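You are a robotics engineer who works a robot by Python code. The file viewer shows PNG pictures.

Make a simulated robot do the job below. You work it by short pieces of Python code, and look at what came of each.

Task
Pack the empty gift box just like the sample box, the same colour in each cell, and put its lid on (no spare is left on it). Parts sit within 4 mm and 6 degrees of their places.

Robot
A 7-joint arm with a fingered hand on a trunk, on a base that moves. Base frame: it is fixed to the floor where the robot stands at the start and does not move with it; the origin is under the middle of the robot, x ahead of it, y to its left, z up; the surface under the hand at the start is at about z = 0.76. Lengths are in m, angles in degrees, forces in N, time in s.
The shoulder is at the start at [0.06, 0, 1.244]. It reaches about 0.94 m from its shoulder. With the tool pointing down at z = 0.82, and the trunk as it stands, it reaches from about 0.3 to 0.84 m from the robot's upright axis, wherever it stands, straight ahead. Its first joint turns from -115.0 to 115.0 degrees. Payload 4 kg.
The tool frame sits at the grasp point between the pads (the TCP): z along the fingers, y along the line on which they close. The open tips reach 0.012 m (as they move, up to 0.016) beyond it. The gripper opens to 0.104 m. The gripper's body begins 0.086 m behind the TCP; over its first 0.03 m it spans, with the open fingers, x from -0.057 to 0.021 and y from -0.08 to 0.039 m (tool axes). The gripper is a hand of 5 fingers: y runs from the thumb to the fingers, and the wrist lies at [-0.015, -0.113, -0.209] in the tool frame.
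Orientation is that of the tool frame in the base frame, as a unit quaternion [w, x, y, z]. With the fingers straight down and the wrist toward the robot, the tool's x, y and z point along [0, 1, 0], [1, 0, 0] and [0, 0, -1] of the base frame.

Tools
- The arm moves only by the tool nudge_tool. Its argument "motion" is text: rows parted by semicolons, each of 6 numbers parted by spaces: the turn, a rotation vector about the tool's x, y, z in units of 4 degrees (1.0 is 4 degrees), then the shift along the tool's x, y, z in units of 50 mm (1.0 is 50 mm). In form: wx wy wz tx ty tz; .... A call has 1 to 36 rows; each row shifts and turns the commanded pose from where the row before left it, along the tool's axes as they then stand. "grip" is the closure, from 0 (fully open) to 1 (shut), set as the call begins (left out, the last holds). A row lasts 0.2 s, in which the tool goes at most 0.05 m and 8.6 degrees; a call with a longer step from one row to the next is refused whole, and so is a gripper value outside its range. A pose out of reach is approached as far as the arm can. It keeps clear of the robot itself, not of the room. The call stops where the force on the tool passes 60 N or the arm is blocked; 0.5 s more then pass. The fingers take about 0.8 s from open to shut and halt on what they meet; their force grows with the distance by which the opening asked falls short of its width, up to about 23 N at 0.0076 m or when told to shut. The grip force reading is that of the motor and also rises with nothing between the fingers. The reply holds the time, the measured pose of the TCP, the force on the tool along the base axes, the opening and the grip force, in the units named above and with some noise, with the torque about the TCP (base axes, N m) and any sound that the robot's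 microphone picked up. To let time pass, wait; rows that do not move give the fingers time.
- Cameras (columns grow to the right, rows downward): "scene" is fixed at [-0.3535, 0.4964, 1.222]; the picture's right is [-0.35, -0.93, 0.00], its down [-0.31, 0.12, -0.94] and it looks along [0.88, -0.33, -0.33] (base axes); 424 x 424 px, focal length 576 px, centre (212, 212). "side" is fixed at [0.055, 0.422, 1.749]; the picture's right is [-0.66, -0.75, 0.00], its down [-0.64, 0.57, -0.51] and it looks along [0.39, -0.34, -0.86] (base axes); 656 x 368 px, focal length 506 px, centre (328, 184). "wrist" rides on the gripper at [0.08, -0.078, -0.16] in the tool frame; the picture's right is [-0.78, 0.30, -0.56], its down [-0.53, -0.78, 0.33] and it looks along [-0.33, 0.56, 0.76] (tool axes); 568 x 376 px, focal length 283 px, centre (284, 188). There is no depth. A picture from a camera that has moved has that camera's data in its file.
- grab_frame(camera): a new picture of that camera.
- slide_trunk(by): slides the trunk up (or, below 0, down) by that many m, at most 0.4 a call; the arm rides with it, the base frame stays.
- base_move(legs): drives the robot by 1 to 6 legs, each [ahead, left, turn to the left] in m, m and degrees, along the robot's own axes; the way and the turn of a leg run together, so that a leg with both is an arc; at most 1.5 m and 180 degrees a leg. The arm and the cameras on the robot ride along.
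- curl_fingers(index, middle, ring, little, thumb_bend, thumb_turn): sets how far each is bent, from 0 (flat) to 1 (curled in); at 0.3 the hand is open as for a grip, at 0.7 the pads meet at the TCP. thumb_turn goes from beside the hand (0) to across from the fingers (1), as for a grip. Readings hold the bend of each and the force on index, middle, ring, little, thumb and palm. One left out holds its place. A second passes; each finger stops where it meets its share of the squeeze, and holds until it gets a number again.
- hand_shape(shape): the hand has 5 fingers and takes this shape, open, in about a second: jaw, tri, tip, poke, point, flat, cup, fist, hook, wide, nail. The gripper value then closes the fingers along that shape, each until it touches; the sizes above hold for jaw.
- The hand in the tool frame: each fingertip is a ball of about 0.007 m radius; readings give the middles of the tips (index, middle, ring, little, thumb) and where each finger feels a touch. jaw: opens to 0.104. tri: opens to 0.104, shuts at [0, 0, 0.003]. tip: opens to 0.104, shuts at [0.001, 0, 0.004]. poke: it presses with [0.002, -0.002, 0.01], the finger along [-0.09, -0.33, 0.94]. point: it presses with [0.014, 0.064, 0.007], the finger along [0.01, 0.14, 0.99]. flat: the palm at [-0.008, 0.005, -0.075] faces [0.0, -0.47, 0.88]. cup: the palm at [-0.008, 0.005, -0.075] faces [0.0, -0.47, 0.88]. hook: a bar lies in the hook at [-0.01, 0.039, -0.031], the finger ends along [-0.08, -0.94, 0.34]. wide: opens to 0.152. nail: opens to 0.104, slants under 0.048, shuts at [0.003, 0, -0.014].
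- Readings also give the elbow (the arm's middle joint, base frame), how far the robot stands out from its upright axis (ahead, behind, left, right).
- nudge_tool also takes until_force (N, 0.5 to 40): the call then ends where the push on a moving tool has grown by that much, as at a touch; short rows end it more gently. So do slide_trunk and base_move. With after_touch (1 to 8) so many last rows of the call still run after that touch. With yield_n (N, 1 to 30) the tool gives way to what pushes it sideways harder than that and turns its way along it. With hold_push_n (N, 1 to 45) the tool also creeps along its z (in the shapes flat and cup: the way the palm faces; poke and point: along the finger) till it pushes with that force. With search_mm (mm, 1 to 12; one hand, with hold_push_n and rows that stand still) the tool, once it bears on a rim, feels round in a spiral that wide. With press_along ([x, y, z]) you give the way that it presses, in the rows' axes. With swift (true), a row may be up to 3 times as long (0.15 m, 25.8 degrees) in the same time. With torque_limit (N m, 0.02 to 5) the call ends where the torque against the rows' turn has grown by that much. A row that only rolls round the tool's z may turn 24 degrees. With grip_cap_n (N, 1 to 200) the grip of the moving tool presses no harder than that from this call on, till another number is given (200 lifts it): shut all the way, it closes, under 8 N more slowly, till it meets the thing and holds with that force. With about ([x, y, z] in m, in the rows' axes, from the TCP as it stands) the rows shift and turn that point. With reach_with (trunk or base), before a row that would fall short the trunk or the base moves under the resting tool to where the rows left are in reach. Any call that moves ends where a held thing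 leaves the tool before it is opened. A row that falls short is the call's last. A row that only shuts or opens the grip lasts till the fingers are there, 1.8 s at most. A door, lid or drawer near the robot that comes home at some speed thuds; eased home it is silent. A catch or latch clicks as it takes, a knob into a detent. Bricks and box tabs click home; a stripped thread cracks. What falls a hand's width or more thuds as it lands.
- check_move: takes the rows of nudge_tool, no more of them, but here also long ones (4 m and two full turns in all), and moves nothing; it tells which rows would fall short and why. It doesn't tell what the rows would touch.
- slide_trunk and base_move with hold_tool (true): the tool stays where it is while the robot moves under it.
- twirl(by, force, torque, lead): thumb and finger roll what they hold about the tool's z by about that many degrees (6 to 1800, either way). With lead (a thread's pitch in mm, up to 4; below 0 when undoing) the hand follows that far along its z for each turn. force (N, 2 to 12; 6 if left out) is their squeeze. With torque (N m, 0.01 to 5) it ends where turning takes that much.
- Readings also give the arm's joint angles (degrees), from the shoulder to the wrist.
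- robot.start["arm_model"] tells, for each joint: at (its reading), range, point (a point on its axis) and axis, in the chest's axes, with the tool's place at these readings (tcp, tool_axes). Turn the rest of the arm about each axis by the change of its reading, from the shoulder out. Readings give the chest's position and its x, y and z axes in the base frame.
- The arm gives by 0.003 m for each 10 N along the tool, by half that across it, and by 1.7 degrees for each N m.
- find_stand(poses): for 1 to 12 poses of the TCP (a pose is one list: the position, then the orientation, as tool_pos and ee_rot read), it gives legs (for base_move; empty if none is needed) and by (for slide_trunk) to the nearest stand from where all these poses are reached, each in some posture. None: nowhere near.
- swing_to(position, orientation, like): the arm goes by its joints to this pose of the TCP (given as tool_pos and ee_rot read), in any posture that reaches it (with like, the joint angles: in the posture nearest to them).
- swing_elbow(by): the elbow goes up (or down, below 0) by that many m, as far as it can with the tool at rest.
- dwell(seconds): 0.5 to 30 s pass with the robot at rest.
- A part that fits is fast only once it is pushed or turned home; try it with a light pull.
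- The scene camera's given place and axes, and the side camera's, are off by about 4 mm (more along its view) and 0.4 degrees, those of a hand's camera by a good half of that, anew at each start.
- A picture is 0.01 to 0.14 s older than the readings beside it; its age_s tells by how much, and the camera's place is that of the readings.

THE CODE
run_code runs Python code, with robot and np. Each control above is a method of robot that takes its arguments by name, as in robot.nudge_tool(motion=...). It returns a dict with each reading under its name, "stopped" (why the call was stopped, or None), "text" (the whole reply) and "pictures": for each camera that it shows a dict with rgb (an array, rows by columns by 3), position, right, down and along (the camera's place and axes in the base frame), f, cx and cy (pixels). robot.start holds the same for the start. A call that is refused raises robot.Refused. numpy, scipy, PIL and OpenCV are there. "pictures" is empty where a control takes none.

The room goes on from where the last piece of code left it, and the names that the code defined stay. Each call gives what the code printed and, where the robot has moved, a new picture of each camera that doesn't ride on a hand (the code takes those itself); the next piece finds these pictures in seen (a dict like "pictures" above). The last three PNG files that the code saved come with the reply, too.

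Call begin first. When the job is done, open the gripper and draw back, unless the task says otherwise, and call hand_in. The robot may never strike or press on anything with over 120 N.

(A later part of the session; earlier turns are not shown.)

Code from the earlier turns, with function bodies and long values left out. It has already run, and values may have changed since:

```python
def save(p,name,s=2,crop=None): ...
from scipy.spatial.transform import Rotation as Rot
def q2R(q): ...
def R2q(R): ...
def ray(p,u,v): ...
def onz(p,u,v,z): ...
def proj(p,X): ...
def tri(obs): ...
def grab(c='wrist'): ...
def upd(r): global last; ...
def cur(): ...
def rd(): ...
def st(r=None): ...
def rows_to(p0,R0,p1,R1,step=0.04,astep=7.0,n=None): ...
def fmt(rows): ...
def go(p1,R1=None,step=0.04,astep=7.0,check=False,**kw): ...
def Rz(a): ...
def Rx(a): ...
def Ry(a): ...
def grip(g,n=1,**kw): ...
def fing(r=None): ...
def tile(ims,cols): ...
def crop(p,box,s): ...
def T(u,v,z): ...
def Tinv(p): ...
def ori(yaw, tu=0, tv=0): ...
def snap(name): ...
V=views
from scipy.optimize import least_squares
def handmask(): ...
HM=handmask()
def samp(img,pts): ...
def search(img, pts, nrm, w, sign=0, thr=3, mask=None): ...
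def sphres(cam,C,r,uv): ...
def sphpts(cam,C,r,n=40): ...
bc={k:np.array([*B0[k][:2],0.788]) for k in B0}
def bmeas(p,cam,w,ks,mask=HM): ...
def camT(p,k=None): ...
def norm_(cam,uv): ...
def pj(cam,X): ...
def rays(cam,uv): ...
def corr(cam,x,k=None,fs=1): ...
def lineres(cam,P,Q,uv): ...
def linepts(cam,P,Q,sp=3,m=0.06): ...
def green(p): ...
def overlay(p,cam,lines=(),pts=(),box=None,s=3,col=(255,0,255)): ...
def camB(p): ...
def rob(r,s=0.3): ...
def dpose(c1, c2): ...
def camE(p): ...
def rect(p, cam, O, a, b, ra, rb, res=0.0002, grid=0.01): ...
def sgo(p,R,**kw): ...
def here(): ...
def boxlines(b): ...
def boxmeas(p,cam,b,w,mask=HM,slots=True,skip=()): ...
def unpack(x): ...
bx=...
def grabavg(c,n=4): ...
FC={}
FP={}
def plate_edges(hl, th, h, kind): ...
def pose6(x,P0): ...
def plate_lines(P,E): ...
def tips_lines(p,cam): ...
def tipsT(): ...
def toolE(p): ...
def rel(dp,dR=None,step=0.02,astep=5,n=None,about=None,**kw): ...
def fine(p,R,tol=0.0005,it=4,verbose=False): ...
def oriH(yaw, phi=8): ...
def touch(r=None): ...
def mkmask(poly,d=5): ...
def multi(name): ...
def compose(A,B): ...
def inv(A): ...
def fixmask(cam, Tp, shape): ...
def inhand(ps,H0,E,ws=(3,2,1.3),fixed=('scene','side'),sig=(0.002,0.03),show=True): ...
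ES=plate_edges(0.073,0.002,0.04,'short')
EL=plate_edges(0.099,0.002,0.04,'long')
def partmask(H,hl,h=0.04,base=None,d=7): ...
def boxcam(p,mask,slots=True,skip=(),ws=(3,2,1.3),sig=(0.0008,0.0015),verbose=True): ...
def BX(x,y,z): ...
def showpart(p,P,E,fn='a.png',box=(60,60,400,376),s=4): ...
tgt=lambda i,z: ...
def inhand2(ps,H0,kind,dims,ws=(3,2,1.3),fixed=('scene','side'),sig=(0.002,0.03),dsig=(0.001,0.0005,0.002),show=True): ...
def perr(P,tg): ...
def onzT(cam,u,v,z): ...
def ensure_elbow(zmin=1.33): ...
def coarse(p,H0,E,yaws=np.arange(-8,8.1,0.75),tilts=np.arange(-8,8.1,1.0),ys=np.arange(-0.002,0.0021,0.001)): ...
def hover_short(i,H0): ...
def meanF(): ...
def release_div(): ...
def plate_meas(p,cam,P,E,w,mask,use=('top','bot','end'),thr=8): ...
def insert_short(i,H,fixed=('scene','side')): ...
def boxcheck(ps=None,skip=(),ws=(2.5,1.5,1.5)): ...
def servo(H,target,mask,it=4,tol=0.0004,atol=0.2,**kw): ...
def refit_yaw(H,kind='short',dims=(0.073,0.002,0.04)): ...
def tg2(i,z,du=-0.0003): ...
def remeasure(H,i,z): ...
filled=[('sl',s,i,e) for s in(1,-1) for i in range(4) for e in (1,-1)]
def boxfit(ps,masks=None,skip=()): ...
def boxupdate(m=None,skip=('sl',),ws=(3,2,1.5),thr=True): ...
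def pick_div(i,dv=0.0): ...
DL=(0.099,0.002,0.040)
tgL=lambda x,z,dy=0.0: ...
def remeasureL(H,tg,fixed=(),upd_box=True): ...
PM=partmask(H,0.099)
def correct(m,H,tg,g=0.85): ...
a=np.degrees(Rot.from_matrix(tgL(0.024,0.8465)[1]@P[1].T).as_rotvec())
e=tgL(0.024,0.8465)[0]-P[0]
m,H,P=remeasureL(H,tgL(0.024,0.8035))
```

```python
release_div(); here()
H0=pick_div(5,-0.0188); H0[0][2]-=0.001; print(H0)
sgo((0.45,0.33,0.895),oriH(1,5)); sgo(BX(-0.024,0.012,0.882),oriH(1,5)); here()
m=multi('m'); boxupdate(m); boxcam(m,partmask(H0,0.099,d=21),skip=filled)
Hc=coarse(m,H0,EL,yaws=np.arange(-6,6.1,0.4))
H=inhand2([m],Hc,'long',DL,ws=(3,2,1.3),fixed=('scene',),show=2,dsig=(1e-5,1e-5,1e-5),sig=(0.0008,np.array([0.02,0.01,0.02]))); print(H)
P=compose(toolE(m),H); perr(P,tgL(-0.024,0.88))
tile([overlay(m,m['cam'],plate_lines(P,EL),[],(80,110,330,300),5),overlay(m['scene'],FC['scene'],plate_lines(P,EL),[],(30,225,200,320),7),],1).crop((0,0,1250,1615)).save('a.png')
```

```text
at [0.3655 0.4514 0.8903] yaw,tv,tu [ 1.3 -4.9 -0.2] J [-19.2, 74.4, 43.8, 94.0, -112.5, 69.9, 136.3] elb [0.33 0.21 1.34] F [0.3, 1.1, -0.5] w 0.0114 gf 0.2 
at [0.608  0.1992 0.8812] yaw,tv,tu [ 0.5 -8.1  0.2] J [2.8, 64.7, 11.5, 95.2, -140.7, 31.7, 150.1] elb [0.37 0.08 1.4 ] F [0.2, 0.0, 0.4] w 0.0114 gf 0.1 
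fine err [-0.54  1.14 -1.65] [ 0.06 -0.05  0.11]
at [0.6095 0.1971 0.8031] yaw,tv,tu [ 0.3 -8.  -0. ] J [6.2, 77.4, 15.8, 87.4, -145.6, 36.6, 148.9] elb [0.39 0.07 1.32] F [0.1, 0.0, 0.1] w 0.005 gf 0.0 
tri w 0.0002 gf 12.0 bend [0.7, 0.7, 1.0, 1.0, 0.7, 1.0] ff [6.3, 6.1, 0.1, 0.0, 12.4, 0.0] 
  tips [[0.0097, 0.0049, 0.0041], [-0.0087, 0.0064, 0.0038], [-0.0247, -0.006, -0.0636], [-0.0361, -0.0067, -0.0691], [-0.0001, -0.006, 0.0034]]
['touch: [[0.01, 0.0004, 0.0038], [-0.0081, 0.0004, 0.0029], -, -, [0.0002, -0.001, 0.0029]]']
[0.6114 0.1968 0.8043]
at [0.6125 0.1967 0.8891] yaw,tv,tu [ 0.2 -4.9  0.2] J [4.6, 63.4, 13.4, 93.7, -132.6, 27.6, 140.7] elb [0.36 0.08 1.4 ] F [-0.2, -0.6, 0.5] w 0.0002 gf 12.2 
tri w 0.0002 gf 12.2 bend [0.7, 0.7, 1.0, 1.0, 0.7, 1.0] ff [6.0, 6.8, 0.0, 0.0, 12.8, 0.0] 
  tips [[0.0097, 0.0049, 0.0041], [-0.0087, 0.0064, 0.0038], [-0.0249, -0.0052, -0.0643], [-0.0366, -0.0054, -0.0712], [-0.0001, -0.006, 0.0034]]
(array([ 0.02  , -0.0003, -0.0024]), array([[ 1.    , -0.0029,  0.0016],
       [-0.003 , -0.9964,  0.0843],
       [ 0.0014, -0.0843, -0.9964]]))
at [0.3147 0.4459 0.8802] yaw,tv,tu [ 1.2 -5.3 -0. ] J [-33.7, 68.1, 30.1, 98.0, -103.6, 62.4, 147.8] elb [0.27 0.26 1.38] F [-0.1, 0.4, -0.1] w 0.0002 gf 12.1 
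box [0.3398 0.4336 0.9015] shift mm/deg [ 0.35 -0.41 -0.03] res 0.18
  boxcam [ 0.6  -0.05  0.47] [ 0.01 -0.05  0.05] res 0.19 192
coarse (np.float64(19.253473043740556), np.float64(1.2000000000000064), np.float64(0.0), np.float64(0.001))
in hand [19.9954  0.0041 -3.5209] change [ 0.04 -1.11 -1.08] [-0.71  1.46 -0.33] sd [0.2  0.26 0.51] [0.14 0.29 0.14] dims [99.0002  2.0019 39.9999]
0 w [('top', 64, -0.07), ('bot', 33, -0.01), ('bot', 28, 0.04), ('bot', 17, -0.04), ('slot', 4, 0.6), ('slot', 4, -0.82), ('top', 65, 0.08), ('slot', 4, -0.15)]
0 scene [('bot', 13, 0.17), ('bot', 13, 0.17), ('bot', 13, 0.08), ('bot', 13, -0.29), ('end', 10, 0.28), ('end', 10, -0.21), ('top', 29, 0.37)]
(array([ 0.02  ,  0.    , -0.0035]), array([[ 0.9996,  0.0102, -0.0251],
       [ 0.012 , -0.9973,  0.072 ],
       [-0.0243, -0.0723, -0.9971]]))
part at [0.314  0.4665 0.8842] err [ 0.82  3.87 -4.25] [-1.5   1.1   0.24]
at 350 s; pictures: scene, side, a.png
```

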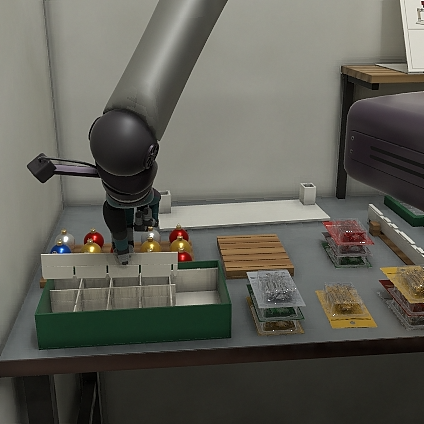

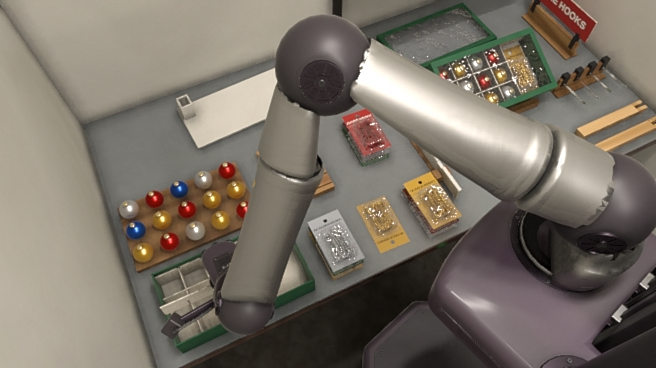

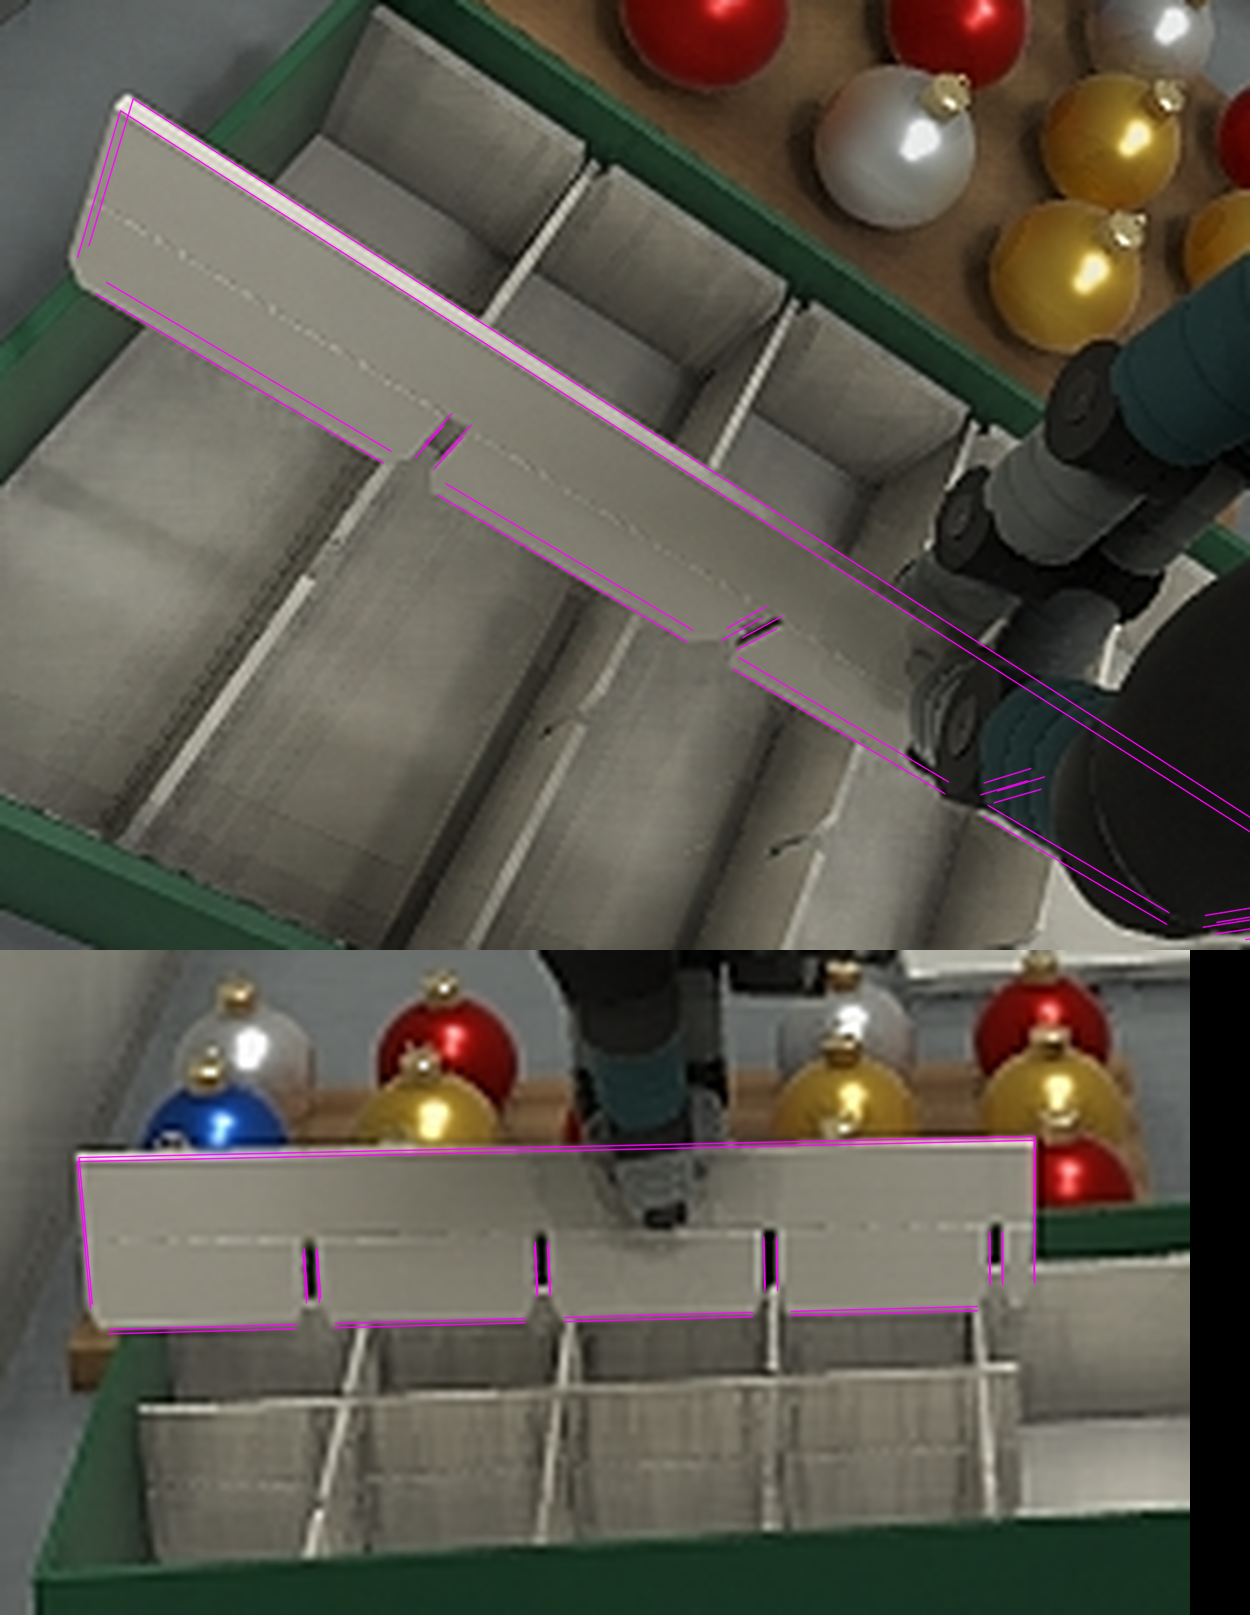

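```python
H=inhand2([m],H,'long',DL,ws=(4,3,2,1.5,1.3),fixed=('scene',),show=2,dsig=(1e-5,1e-5,1e-5),sig=(0.0008,np.array([0.02,0.02,0.02]))); print(H)
P=compose(toolE(m),H); perr(P,tgL(-0.024,0.88))
PM=partmask(H,0.099)
p,P=servo(H,tgL(-0.024,0.862,-0.0005),PM,it=5,tol=0.0006,atol=0.3,skip=filled)
m=multi('m'); boxcam(m,PM,skip=filled)
H=inhand2([m],H,'long',DL,ws=(3,2,1.5,1.3),fixed=('scene',),show=2,dsig=(1e-5,1e-5,1e-5),sig=(0.0005,np.array([0.02,0.01,0.02]))); print(H)
P=compose(toolE(m),H); perr(P,tgL(-0.024,0.862))
tile([overlay(m,m['cam'],plate_lines(P,EL),[],(80,110,330,300),5),overlay(m['scene'],FC['scene'],plate_lines(P,EL),[],(30,235,200,330),7),],1).crop((0,0,1250,1615)).save('a.png')
```

```text
in hand [20.1329 -0.4563 -4.4101] change [ 0.14 -0.46 -0.89] [-0.26  0.62 -0.29] sd [0.16 0.22 0.43] [0.12 0.25 0.13] dims [99.0007  2.0014 40.    ]
0 w [('top', 64, -0.04), ('bot', 33, 0.04), ('bot', 29, 0.03), ('bot', 17, -0.04), ('end', 15, 0.09), ('slot', 4, -0.02), ('top', 65, 0.05), ('slot', 4, -0.78)]
0 scene [('bot', 13, -0.15), ('bot', 13, 0.06), ('bot', 13, 0.17), ('bot', 13, -0.02), ('end', 10, 0.05), ('end', 9, -0.21), ('top', 30, 0.18)]
(array([ 0.0201, -0.0005, -0.0044]), array([[ 0.9994,  0.0045, -0.0355],
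       [ 0.0069, -0.9977,  0.0676],
       [-0.0351, -0.0678, -0.9971]]))
part at [0.3135 0.4667 0.8851] err [ 1.36  3.74 -5.09] [-2.1   1.34 -0.1 ]
  boxcam [ 0.6  -0.05  0.52] [ 0.01 -0.06  0.05] res 0.19 209
part err [  1.28   3.31 -23.2 ] [-2.11  1.35 -0.1 ]
  boxcam [ 0.33 -0.26 -0.75] [ 0.03 -0.01  0.03] res 0.21 215
part err [0.38 0.4  0.14] [-0.14  0.03  0.44]
  boxcam [ 0.41  0.23 -0.12] [ 0.03 -0.03  0.03] res 0.22 214
part err [ 0.27 -0.03 -0.12] [-0.11 -0.03 -0.07]
  boxcam [ 0.4   0.25 -0.04] [ 0.03 -0.03  0.02] res 0.19 212
in hand [19.5615 -0.396  -4.7435] change [-0.57  0.06 -0.33] [-0.08  0.45  0.47] sd [0.15 0.18 0.33] [0.12 0.24 0.12] dims [99.0003  2.0012 39.9999]
0 w [('top', 57, -0.04), ('bot', 32, 0.0), ('bot', 29, -0.03), ('bot', 18, 0.02), ('end', 15, 0.09), ('slot', 4, -0.07), ('slot', 4, -0.83), ('top', 59, 0.06)]
0 scene [('bot', 13, -0.0), ('bot', 13, 0.02), ('bot', 13, 0.04), ('bot', 13, 0.04), ('end', 10, -0.07), ('end', 8, -0.19), ('top', 30, -0.07)]
(array([ 0.0196, -0.0004, -0.0047]), array([[ 0.999 ,  0.0121, -0.0439],
       [ 0.015 , -0.9977,  0.066 ],
       [-0.043 , -0.0666, -0.9969]]))
part at [0.3146 0.4693 0.8625] err [ 0.27  1.1  -0.46] [-0.59  0.06  0.37]
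at 354 s; pictures: scene, side, a.png
```

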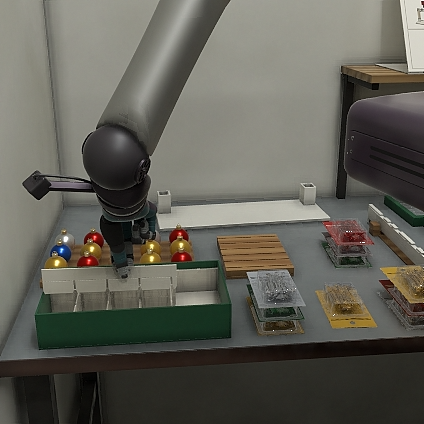

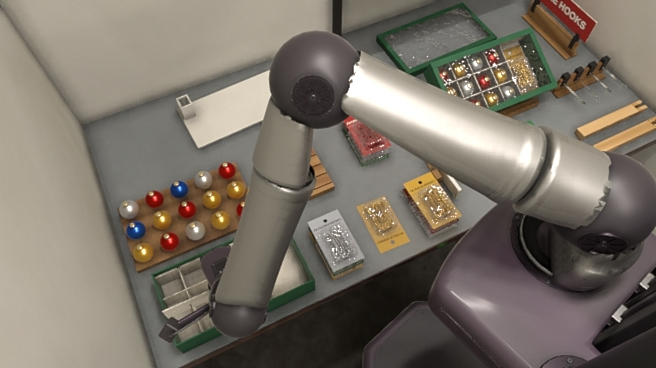

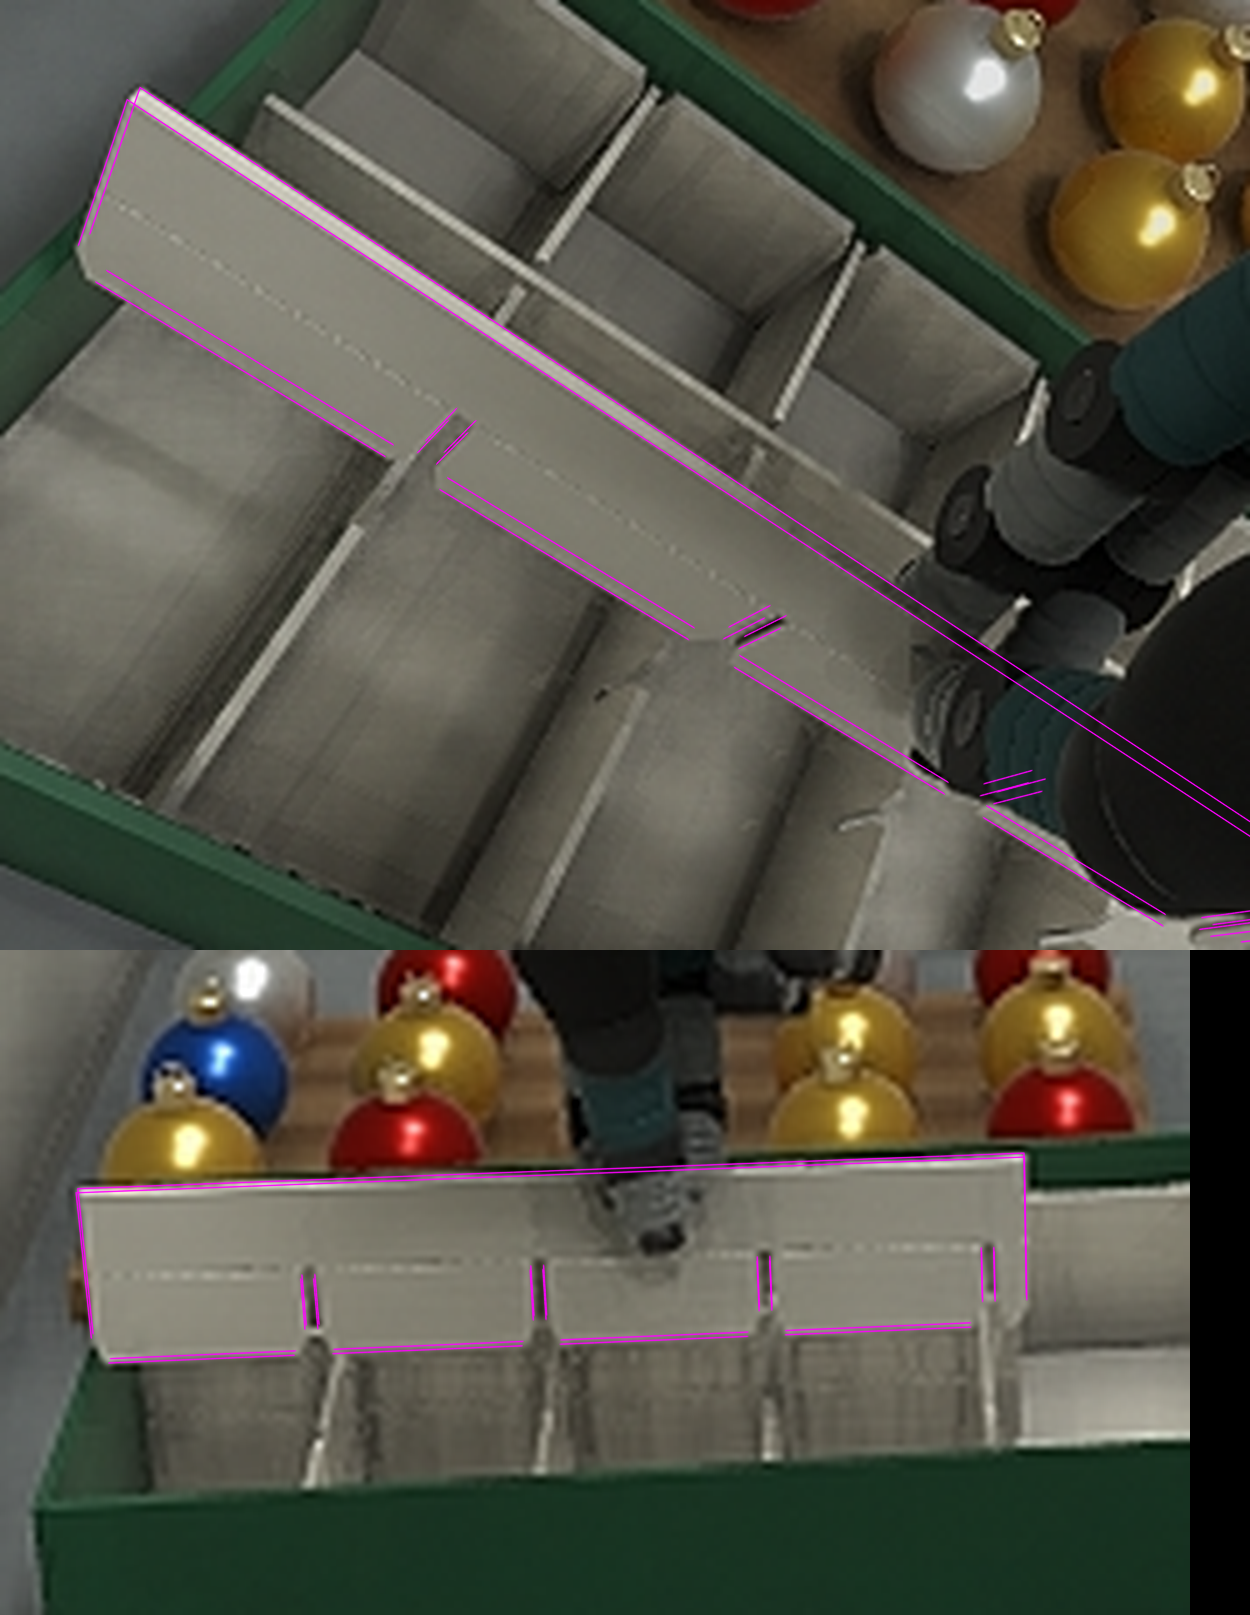

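```python
def correct(m,H,tg,g=0.85,dead=0.4):
    Tp=toolE(m); P=compose(Tp,H); a=Rot.from_matrix(tg[1]@P[1].T).as_rotvec(); a[:2]*=(np.abs(a[:2])>np.radians(dead))
    Tg=(P[0]+g*(tg[0]-P[0]),Rot.from_rotvec(a).as_matrix()@P[1]); T1=compose(Tg,inv(H)); rel(T1[0]-Tp[0],T1[1]@Tp[1].T,astep=0.7,step=0.004,until_force=2.5)
def remeasureL(H,tg):
    m=multi('m')
    Hc=coarse(m,H,EL,yaws=np.arange(-4,4.1,0.2),tilts=[0],ys=[0])
    boxcam(m,partmask(Hc,0.099),skip=filled)
    H=inhand2([m],Hc,'long',DL,ws=(3,2,1.5,1.3),fixed=('scene',),show=0,dsig=(1e-5,1e-5,1e-5),sig=(0.0004,np.array([0.008,0.008,0.02])))
    P=compose(toolE(m),H); perr(P,tg); ls=plate_lines(P,EL)
    tile([overlay(m,m['cam'],ls,[],(80,110,330,310),5),overlay(m['scene'],FC['scene'],[],[],(30,245,200,335),7)],1).crop((0,0,1250,1630)).save('a.png')
    return m,H,P
correct(m,H,tgL(-0.024,0.8465,-0.0003),g=1.0)
m,H,P=remeasureL(H,tgL(-0.024,0.8465))
```

```text
coarse (np.float64(21.819636578522168), np.float64(3.552713678800501e-15), 0, 0)
  boxcam [-0.23 -0.02 -0.16] [0.02 0.01 0.  ] res 0.13 208
in hand [19.3402 -0.379  -4.8743] change [-0.22  0.02 -0.13] [ 0.08  0.24 -0.22] sd [0.14 0.16 0.28] [0.12 0.22 0.12] dims [99.0001  2.0013 39.9999]
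part at [0.3144 0.4701 0.847 ] err [ 0.47  0.28 -0.51] [-0.27 -0.16 -0.4 ]
at 356 s; pictures: scene, side, a.png
```

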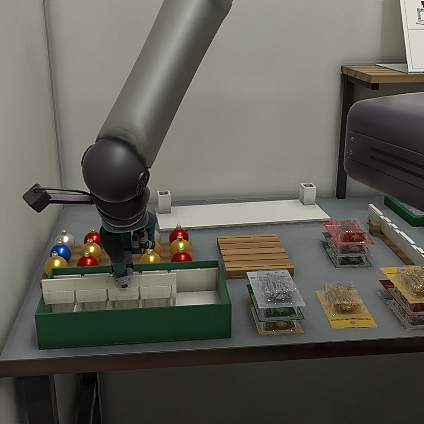

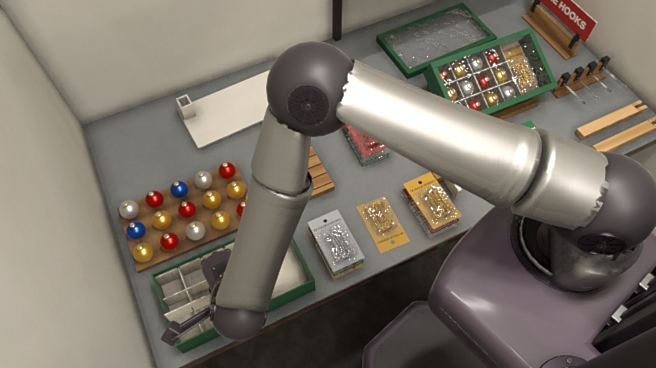

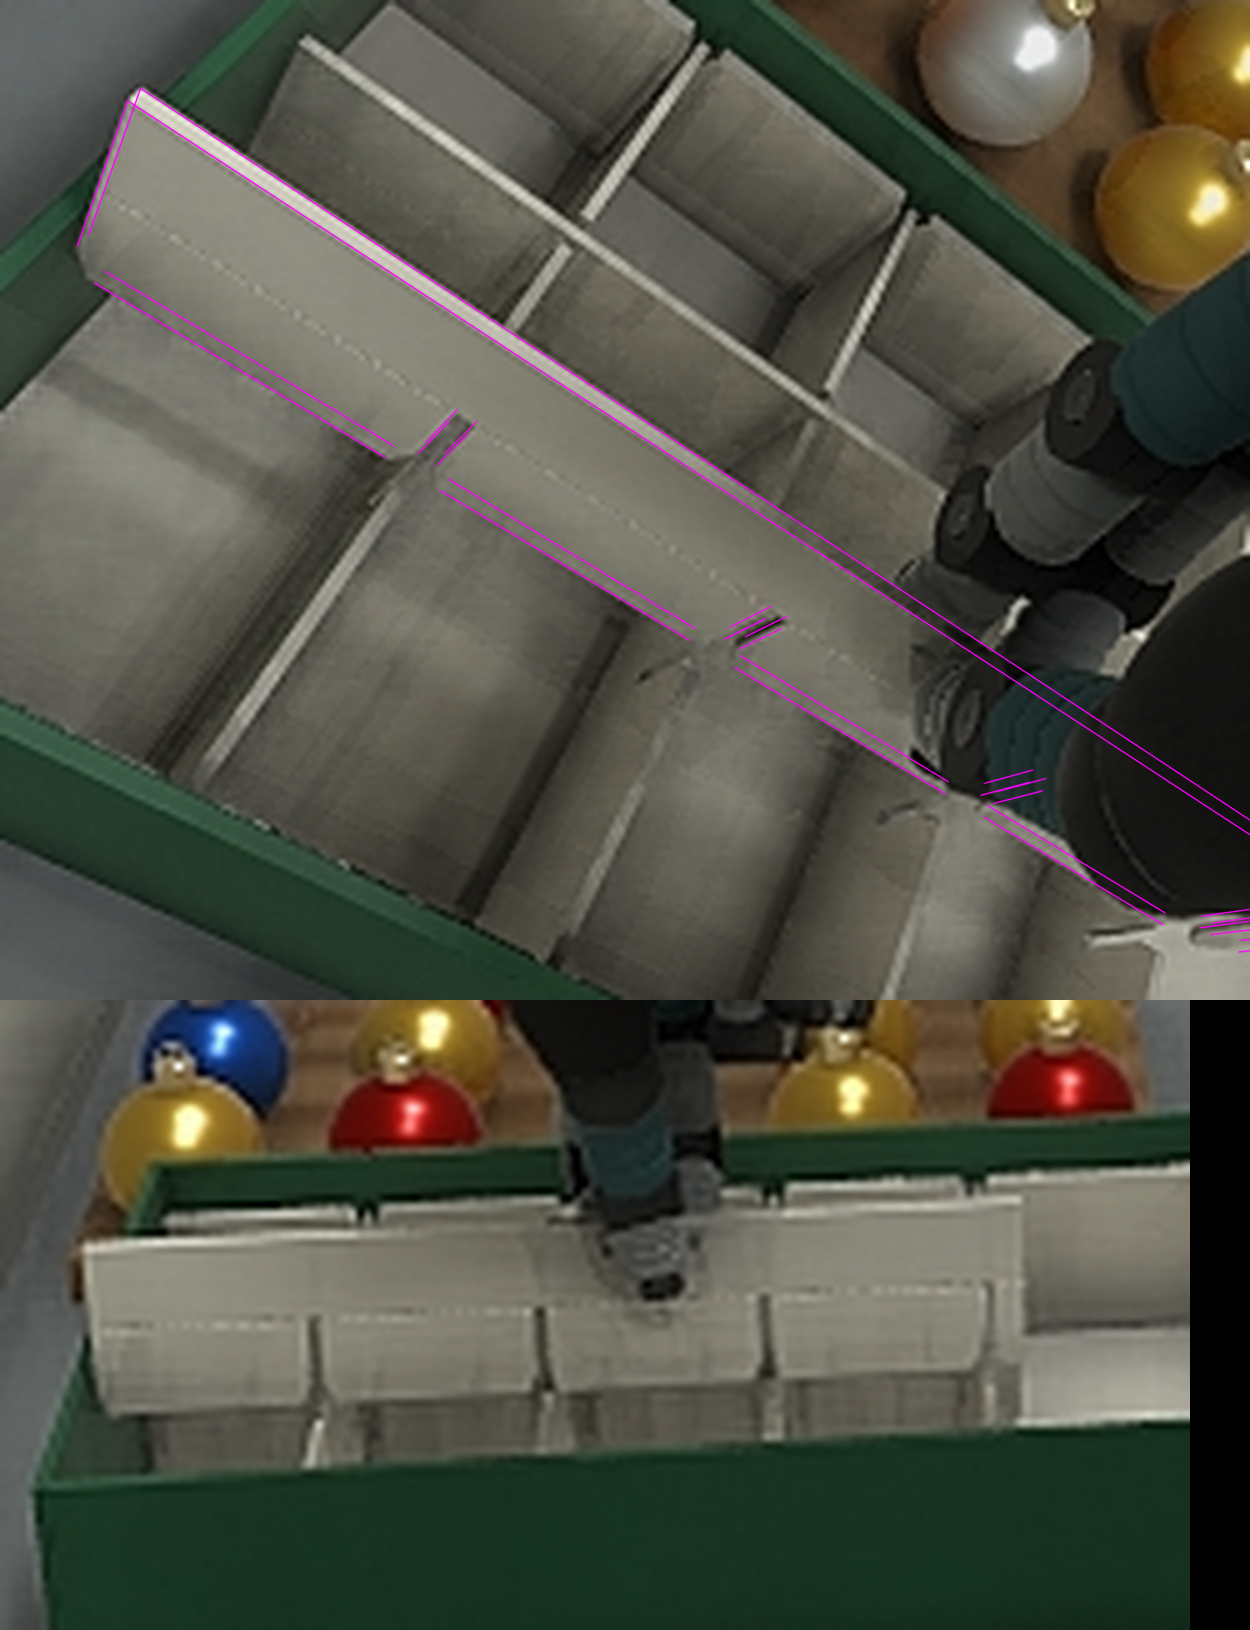

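```python
r=rel([0,0,-0.016],step=0.003,until_force=3); here()
m,H,P=remeasureL(H,tgL(-0.024,0.8305))
if not r['stopped']:
    r=rel([0,0,0.800-P[0][2]],step=0.003,until_force=4); here()
    m,H,P=remeasureL(H,tgL(-0.024,0.8035)); print(meanF()); fing()
```

```text
at [0.3156 0.4507 0.828 ] yaw,tv,tu [ 1.8 -3.8 -2.4] J [-34.9, 75.9, 28.4, 91.0, -104.5, 61.0, 145.3] elb [0.27 0.28 1.33] F [-0.1, -0.1, -0.3] w 0.0002 gf 12.5 
coarse (np.float64(20.81909980704031), np.float64(-0.3999999999999968), 0, 0)
  boxcam [-0.28  0.69  0.17] [0.03 0.01 0.03] res 0.11 213
in hand [18.9514 -0.4241 -4.8906] change [-0.39  0.09 -0.02] [ 0.47  0.05 -0.13] sd [0.14 0.16 0.29] [0.12 0.23 0.12] dims [98.9998  2.0016 40.0001]
part at [0.3145 0.4694 0.8312] err [ 0.37  1.03 -0.72] [-0.28 -0.71 -0.94]
STOPPED stopped in row 11: the force on the tool changed by as much as was asked; the commanded pose now lies on the row's line, as far along as the tool got
at [0.3154 0.4489 0.8004] yaw,tv,tu [ 1.8 -3.8 -2.4] J [-36.1, 79.6, 27.0, 88.2, -105.8, 60.1, 146.8] elb [0.27 0.29 1.31] F [1.4, -0.9, 1.4] w 0.0002 gf 12.2 stopped in row 11: the force on the tool changed by as much as was asked; the commanded pose now lies on the row's line, as far along as the tool got
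coarse (np.float64(20.76834620285474), np.float64(-0.19999999999999662), 0, 0)
  boxcam [-0.22  1.67  0.53] [ 0.05  0.01 -0.01] res 0.12 230
in hand [18.7255 -0.3985 -4.8256] change [-0.22  0.09  0.07] [-0.2  -0.19  0.03] sd [0.18 0.17 0.33] [0.12 0.28 0.14] dims [99.      2.0011 40.    ]
part at [0.3137 0.4698 0.8046] err [ 1.17  0.63 -1.07] [-0.09 -0.45 -1.04]
[0.31, -0.37, 1.11]
tri w 0.0002 gf 12.1 bend [0.69, 0.7, 1.0, 1.0, 0.7, 1.0] ff [6.2, 6.4, 0.0, 0.0, 12.2, 0.1] 
  tips [[0.0077, 0.0058, 0.0045], [-0.0096, 0.0066, 0.0039], [-0.0249, -0.0052, -0.0643], [-0.0366, -0.0054, -0.0712], [-0.0021, -0.0068, 0.0034]]
at 362 s; pictures: scene, side, a.png
```

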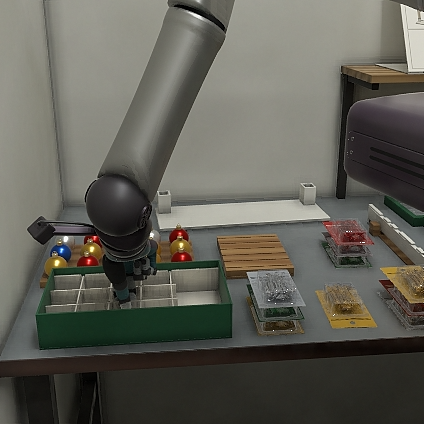

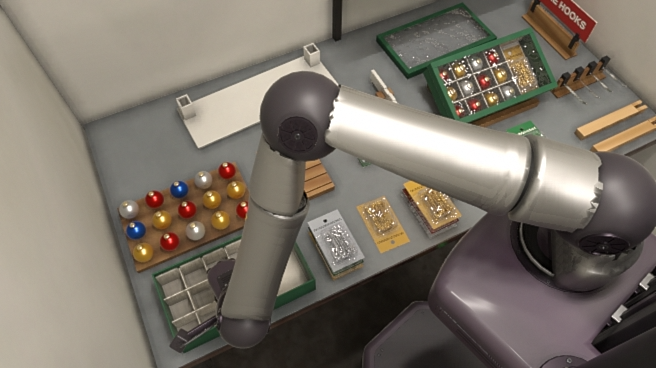

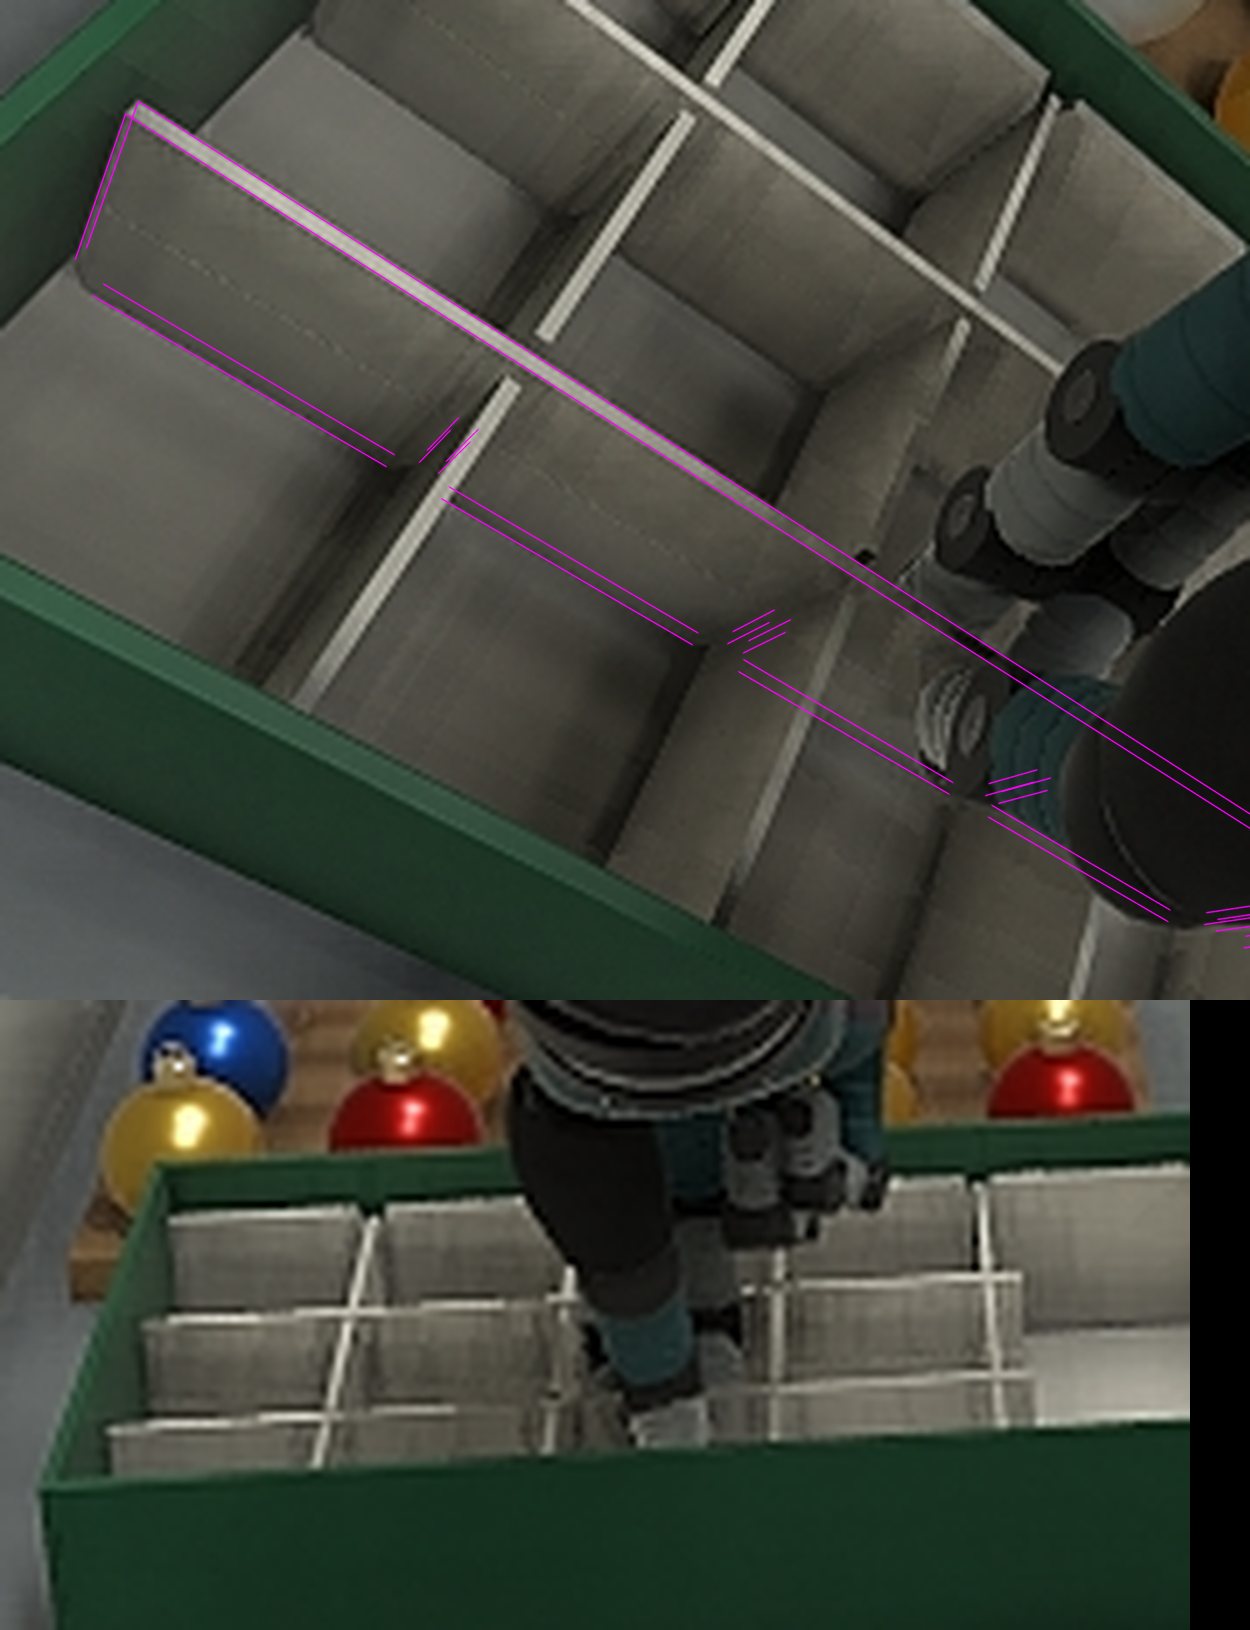

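```python
release_div()
sgo((0.37,0.40,0.88),ori(0)); v3=snap('v3')
sgo((0.38,0.42,0.89),ori(45)); v4=snap('v4')
sgo((0.40,0.40,0.88),ori(90)); v1=snap('v1')
sgo((0.42,0.47,0.88),ori(90)); v2=snap('v2'); here()
vs=[v1,v2,v3,v4]
bx[:3]=boxfit(vs,skip=filled); bx[:3]=boxfit(vs,skip=filled)
for p in vs: boxcam(p,HM,skip=filled)
def divcheck(vs):
    parts=[('S%d'%i,tgt(i,0.8035),ES) for i in range(4)]+[('L%d'%i,tgL(x,0.8035),EL) for i,x in enumerate((0.024,-0.024))]
    for nm,P0,E in parts:
        x=np.zeros(6)
        for w in (2.5,1.5):
            Ms=[plate_meas(p,p['cam'],pose6(x,P0),E,w,HM,('top',)) for p in vs]
            def f(x):
                Ls=plate_lines(pose6(x,P0),E)
                return np.concatenate([rob(lineres(p['cam'],*Ls[k],uv)) for p,M in zip(vs,Ms) for k,uv in M]+[x[:3]/0.005,x[3:6]/0.03])
            x=least_squares(f,x,x_scale='jac').x
        print(nm,'offset mm',(x[:3]*1000).round(2),'deg',np.degrees(x[3:]).round(2))
divcheck(vs)
save(v1,'a.png',3.5,(0,0,380,376))
```

```text
at [0.4213 0.4692 0.8803] yaw,tv,tu [89.9  0.3  0.3] J [-8.8, 69.6, 25.8, 82.2, -142.0, -12.9, 83.9] elb [0.36 0.15 1.36] F [0.5, -0.1, -0.2] w 0.01 gf 0.0 
boxfit [0.3402 0.433  1.0354] shift [ 0.75 -1.08  0.1 ]
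boxfit [0.3402 0.433  1.0353] shift [-0. -0. -0.]
  boxcam [-0.15  0.22  0.11] [ 0.04 -0.03  0.03] res 0.10 445
  boxcam [-0.35 -0.2  -0.28] [ 0.02  0.01 -0.04] res 0.10 426
  boxcam [ 0.32 -0.02  0.  ] [ 0.01 -0.04  0.03] res 0.09 236
  boxcam [ 0.04 -0.15  0.05] [-0.02  0.   -0.02] res 0.08 245
S0 offset mm [ 0.   -0.21 -1.04] deg [ 1.    0.02 -0.  ]
S1 offset mm [ 0.   -0.31 -1.06] deg [0.4  0.05 0.  ]
S2 offset mm [ 0.01 -0.4  -1.02] deg [ 0.22  0.05 -0.01]
S3 offset mm [ 0.01 -0.5  -1.1 ] deg [ 0.09 -0.04 -0.  ]
L0 offset mm [-0.22 -0.01 -0.41] deg [-0.34 -0.6   0.32]
L1 offset mm [-0.28 -0.01 -0.6 ] deg [-0.25 -0.14  0.82]
at 376 s; pictures: scene, side, a.png
```

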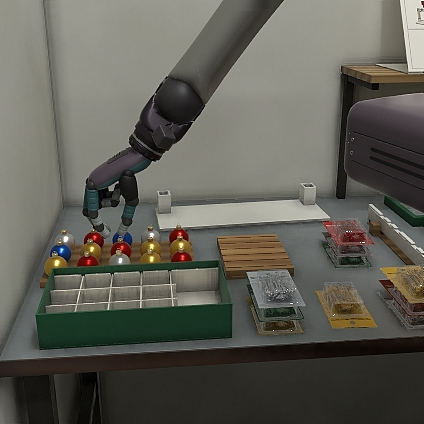

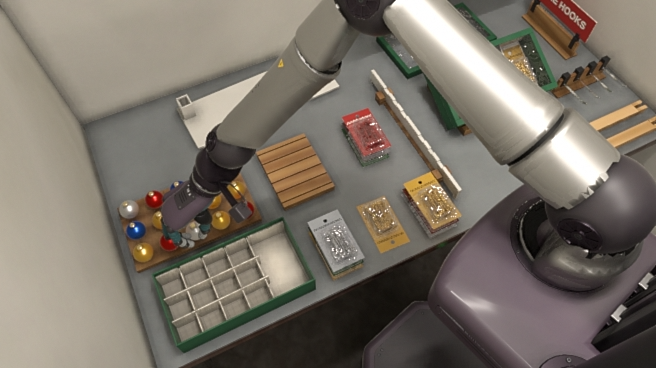

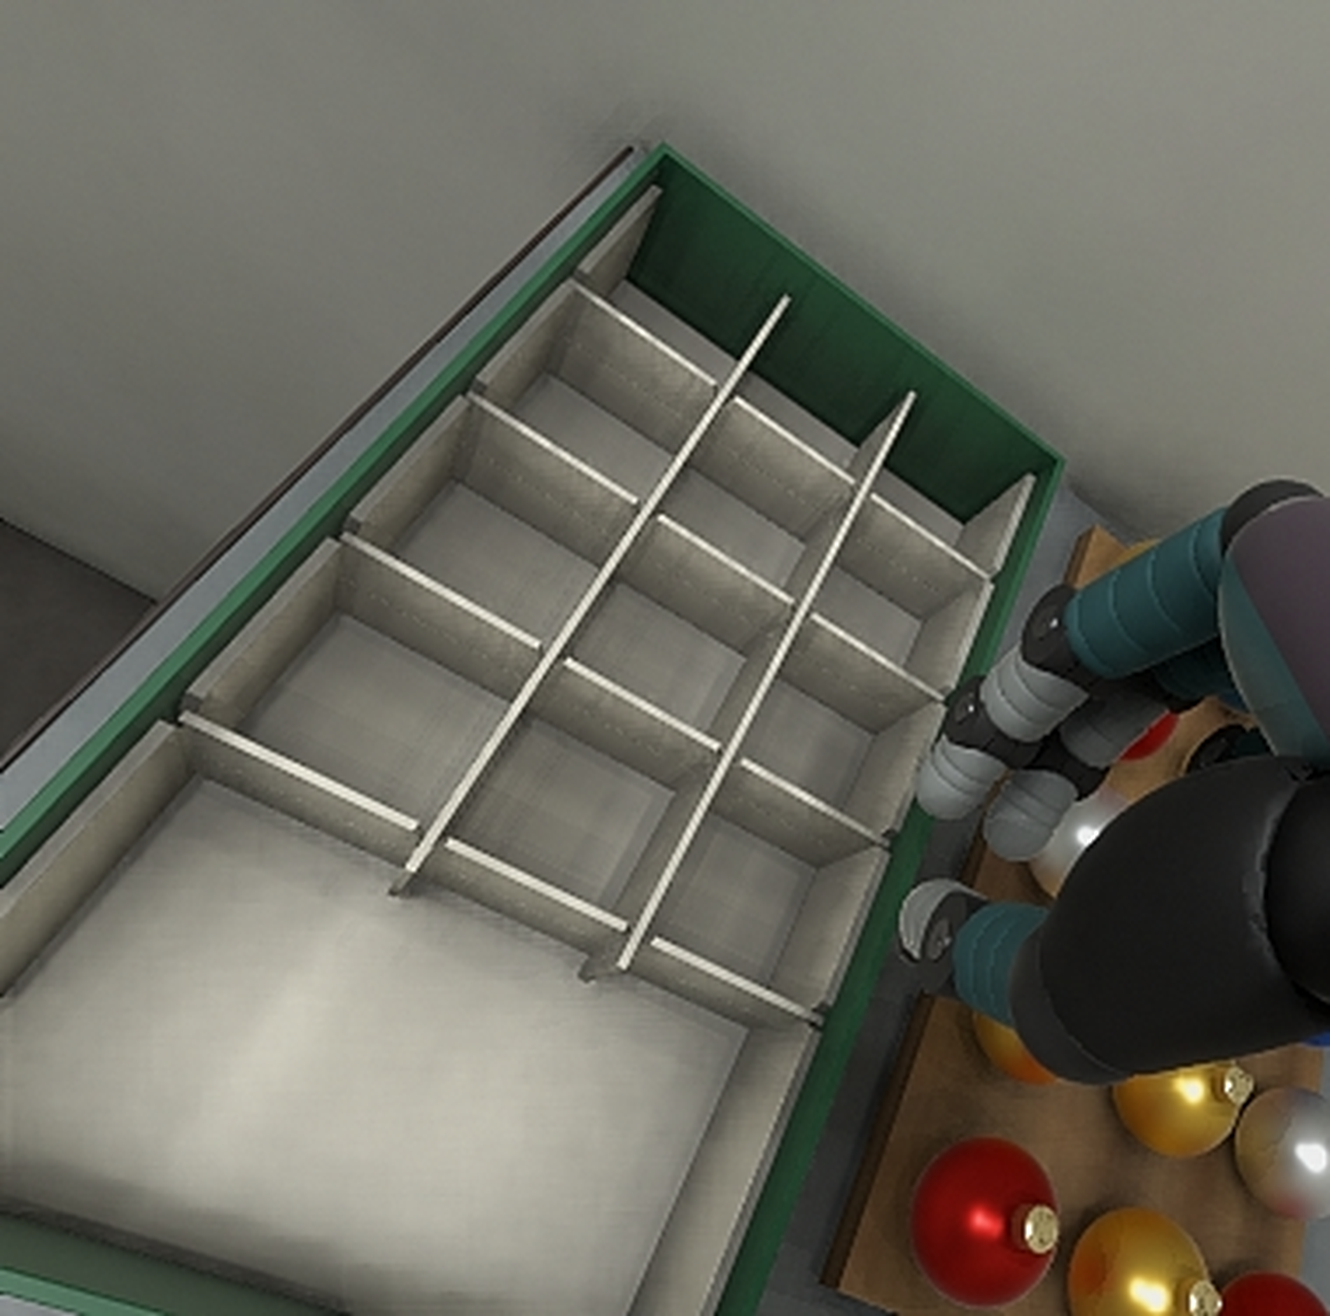

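```python
ims=[]
for n,k in (('n',(2,4)),('o',(0,4)),('o',(1,4)),('q',(0,4)),('j',(0,1)),('i',(0,2))):
    p=V[n];cam=p['cam']; C=bc[k]; d=C-cam[0]; d[2]=0; d/=np.linalg.norm(d); a=np.array([d[1],-d[0],0])
    ims.append(rect(p,cam,[C[0],C[1],0],a,[0,0,1],(-0.025,0.025),(0.775,0.83),res=0.0001,grid=0.005))
    print(n,np.degrees(np.arctan2(cam[0][2]-0.81,np.linalg.norm((C-cam[0])[:2]))))
tile(ims,3).save('a.png')
ims=[]
for k in ((2,1),(2,2),(2,4)):
    p=FP['scene'];cam=FC['scene']; C=bc[k]; d=C-cam[0]; d[2]=0; d/=np.linalg.norm(d); a=np.array([d[1],-d[0],0])
    ims.append(rect(p,cam,[C[0],C[1],0],a,[0,0,1],(-0.025,0.025),(0.775,0.83),res=0.0001,grid=0.005))
tile(ims,3).save('b.png')
```

```text
n 47.69769366220771
o 42.999832094900555
o 37.44068449793138
q 42.356233552213475
j 46.574183750191835
i 52.822275452899184
at 376 s; pictures: a.png, b.png
```

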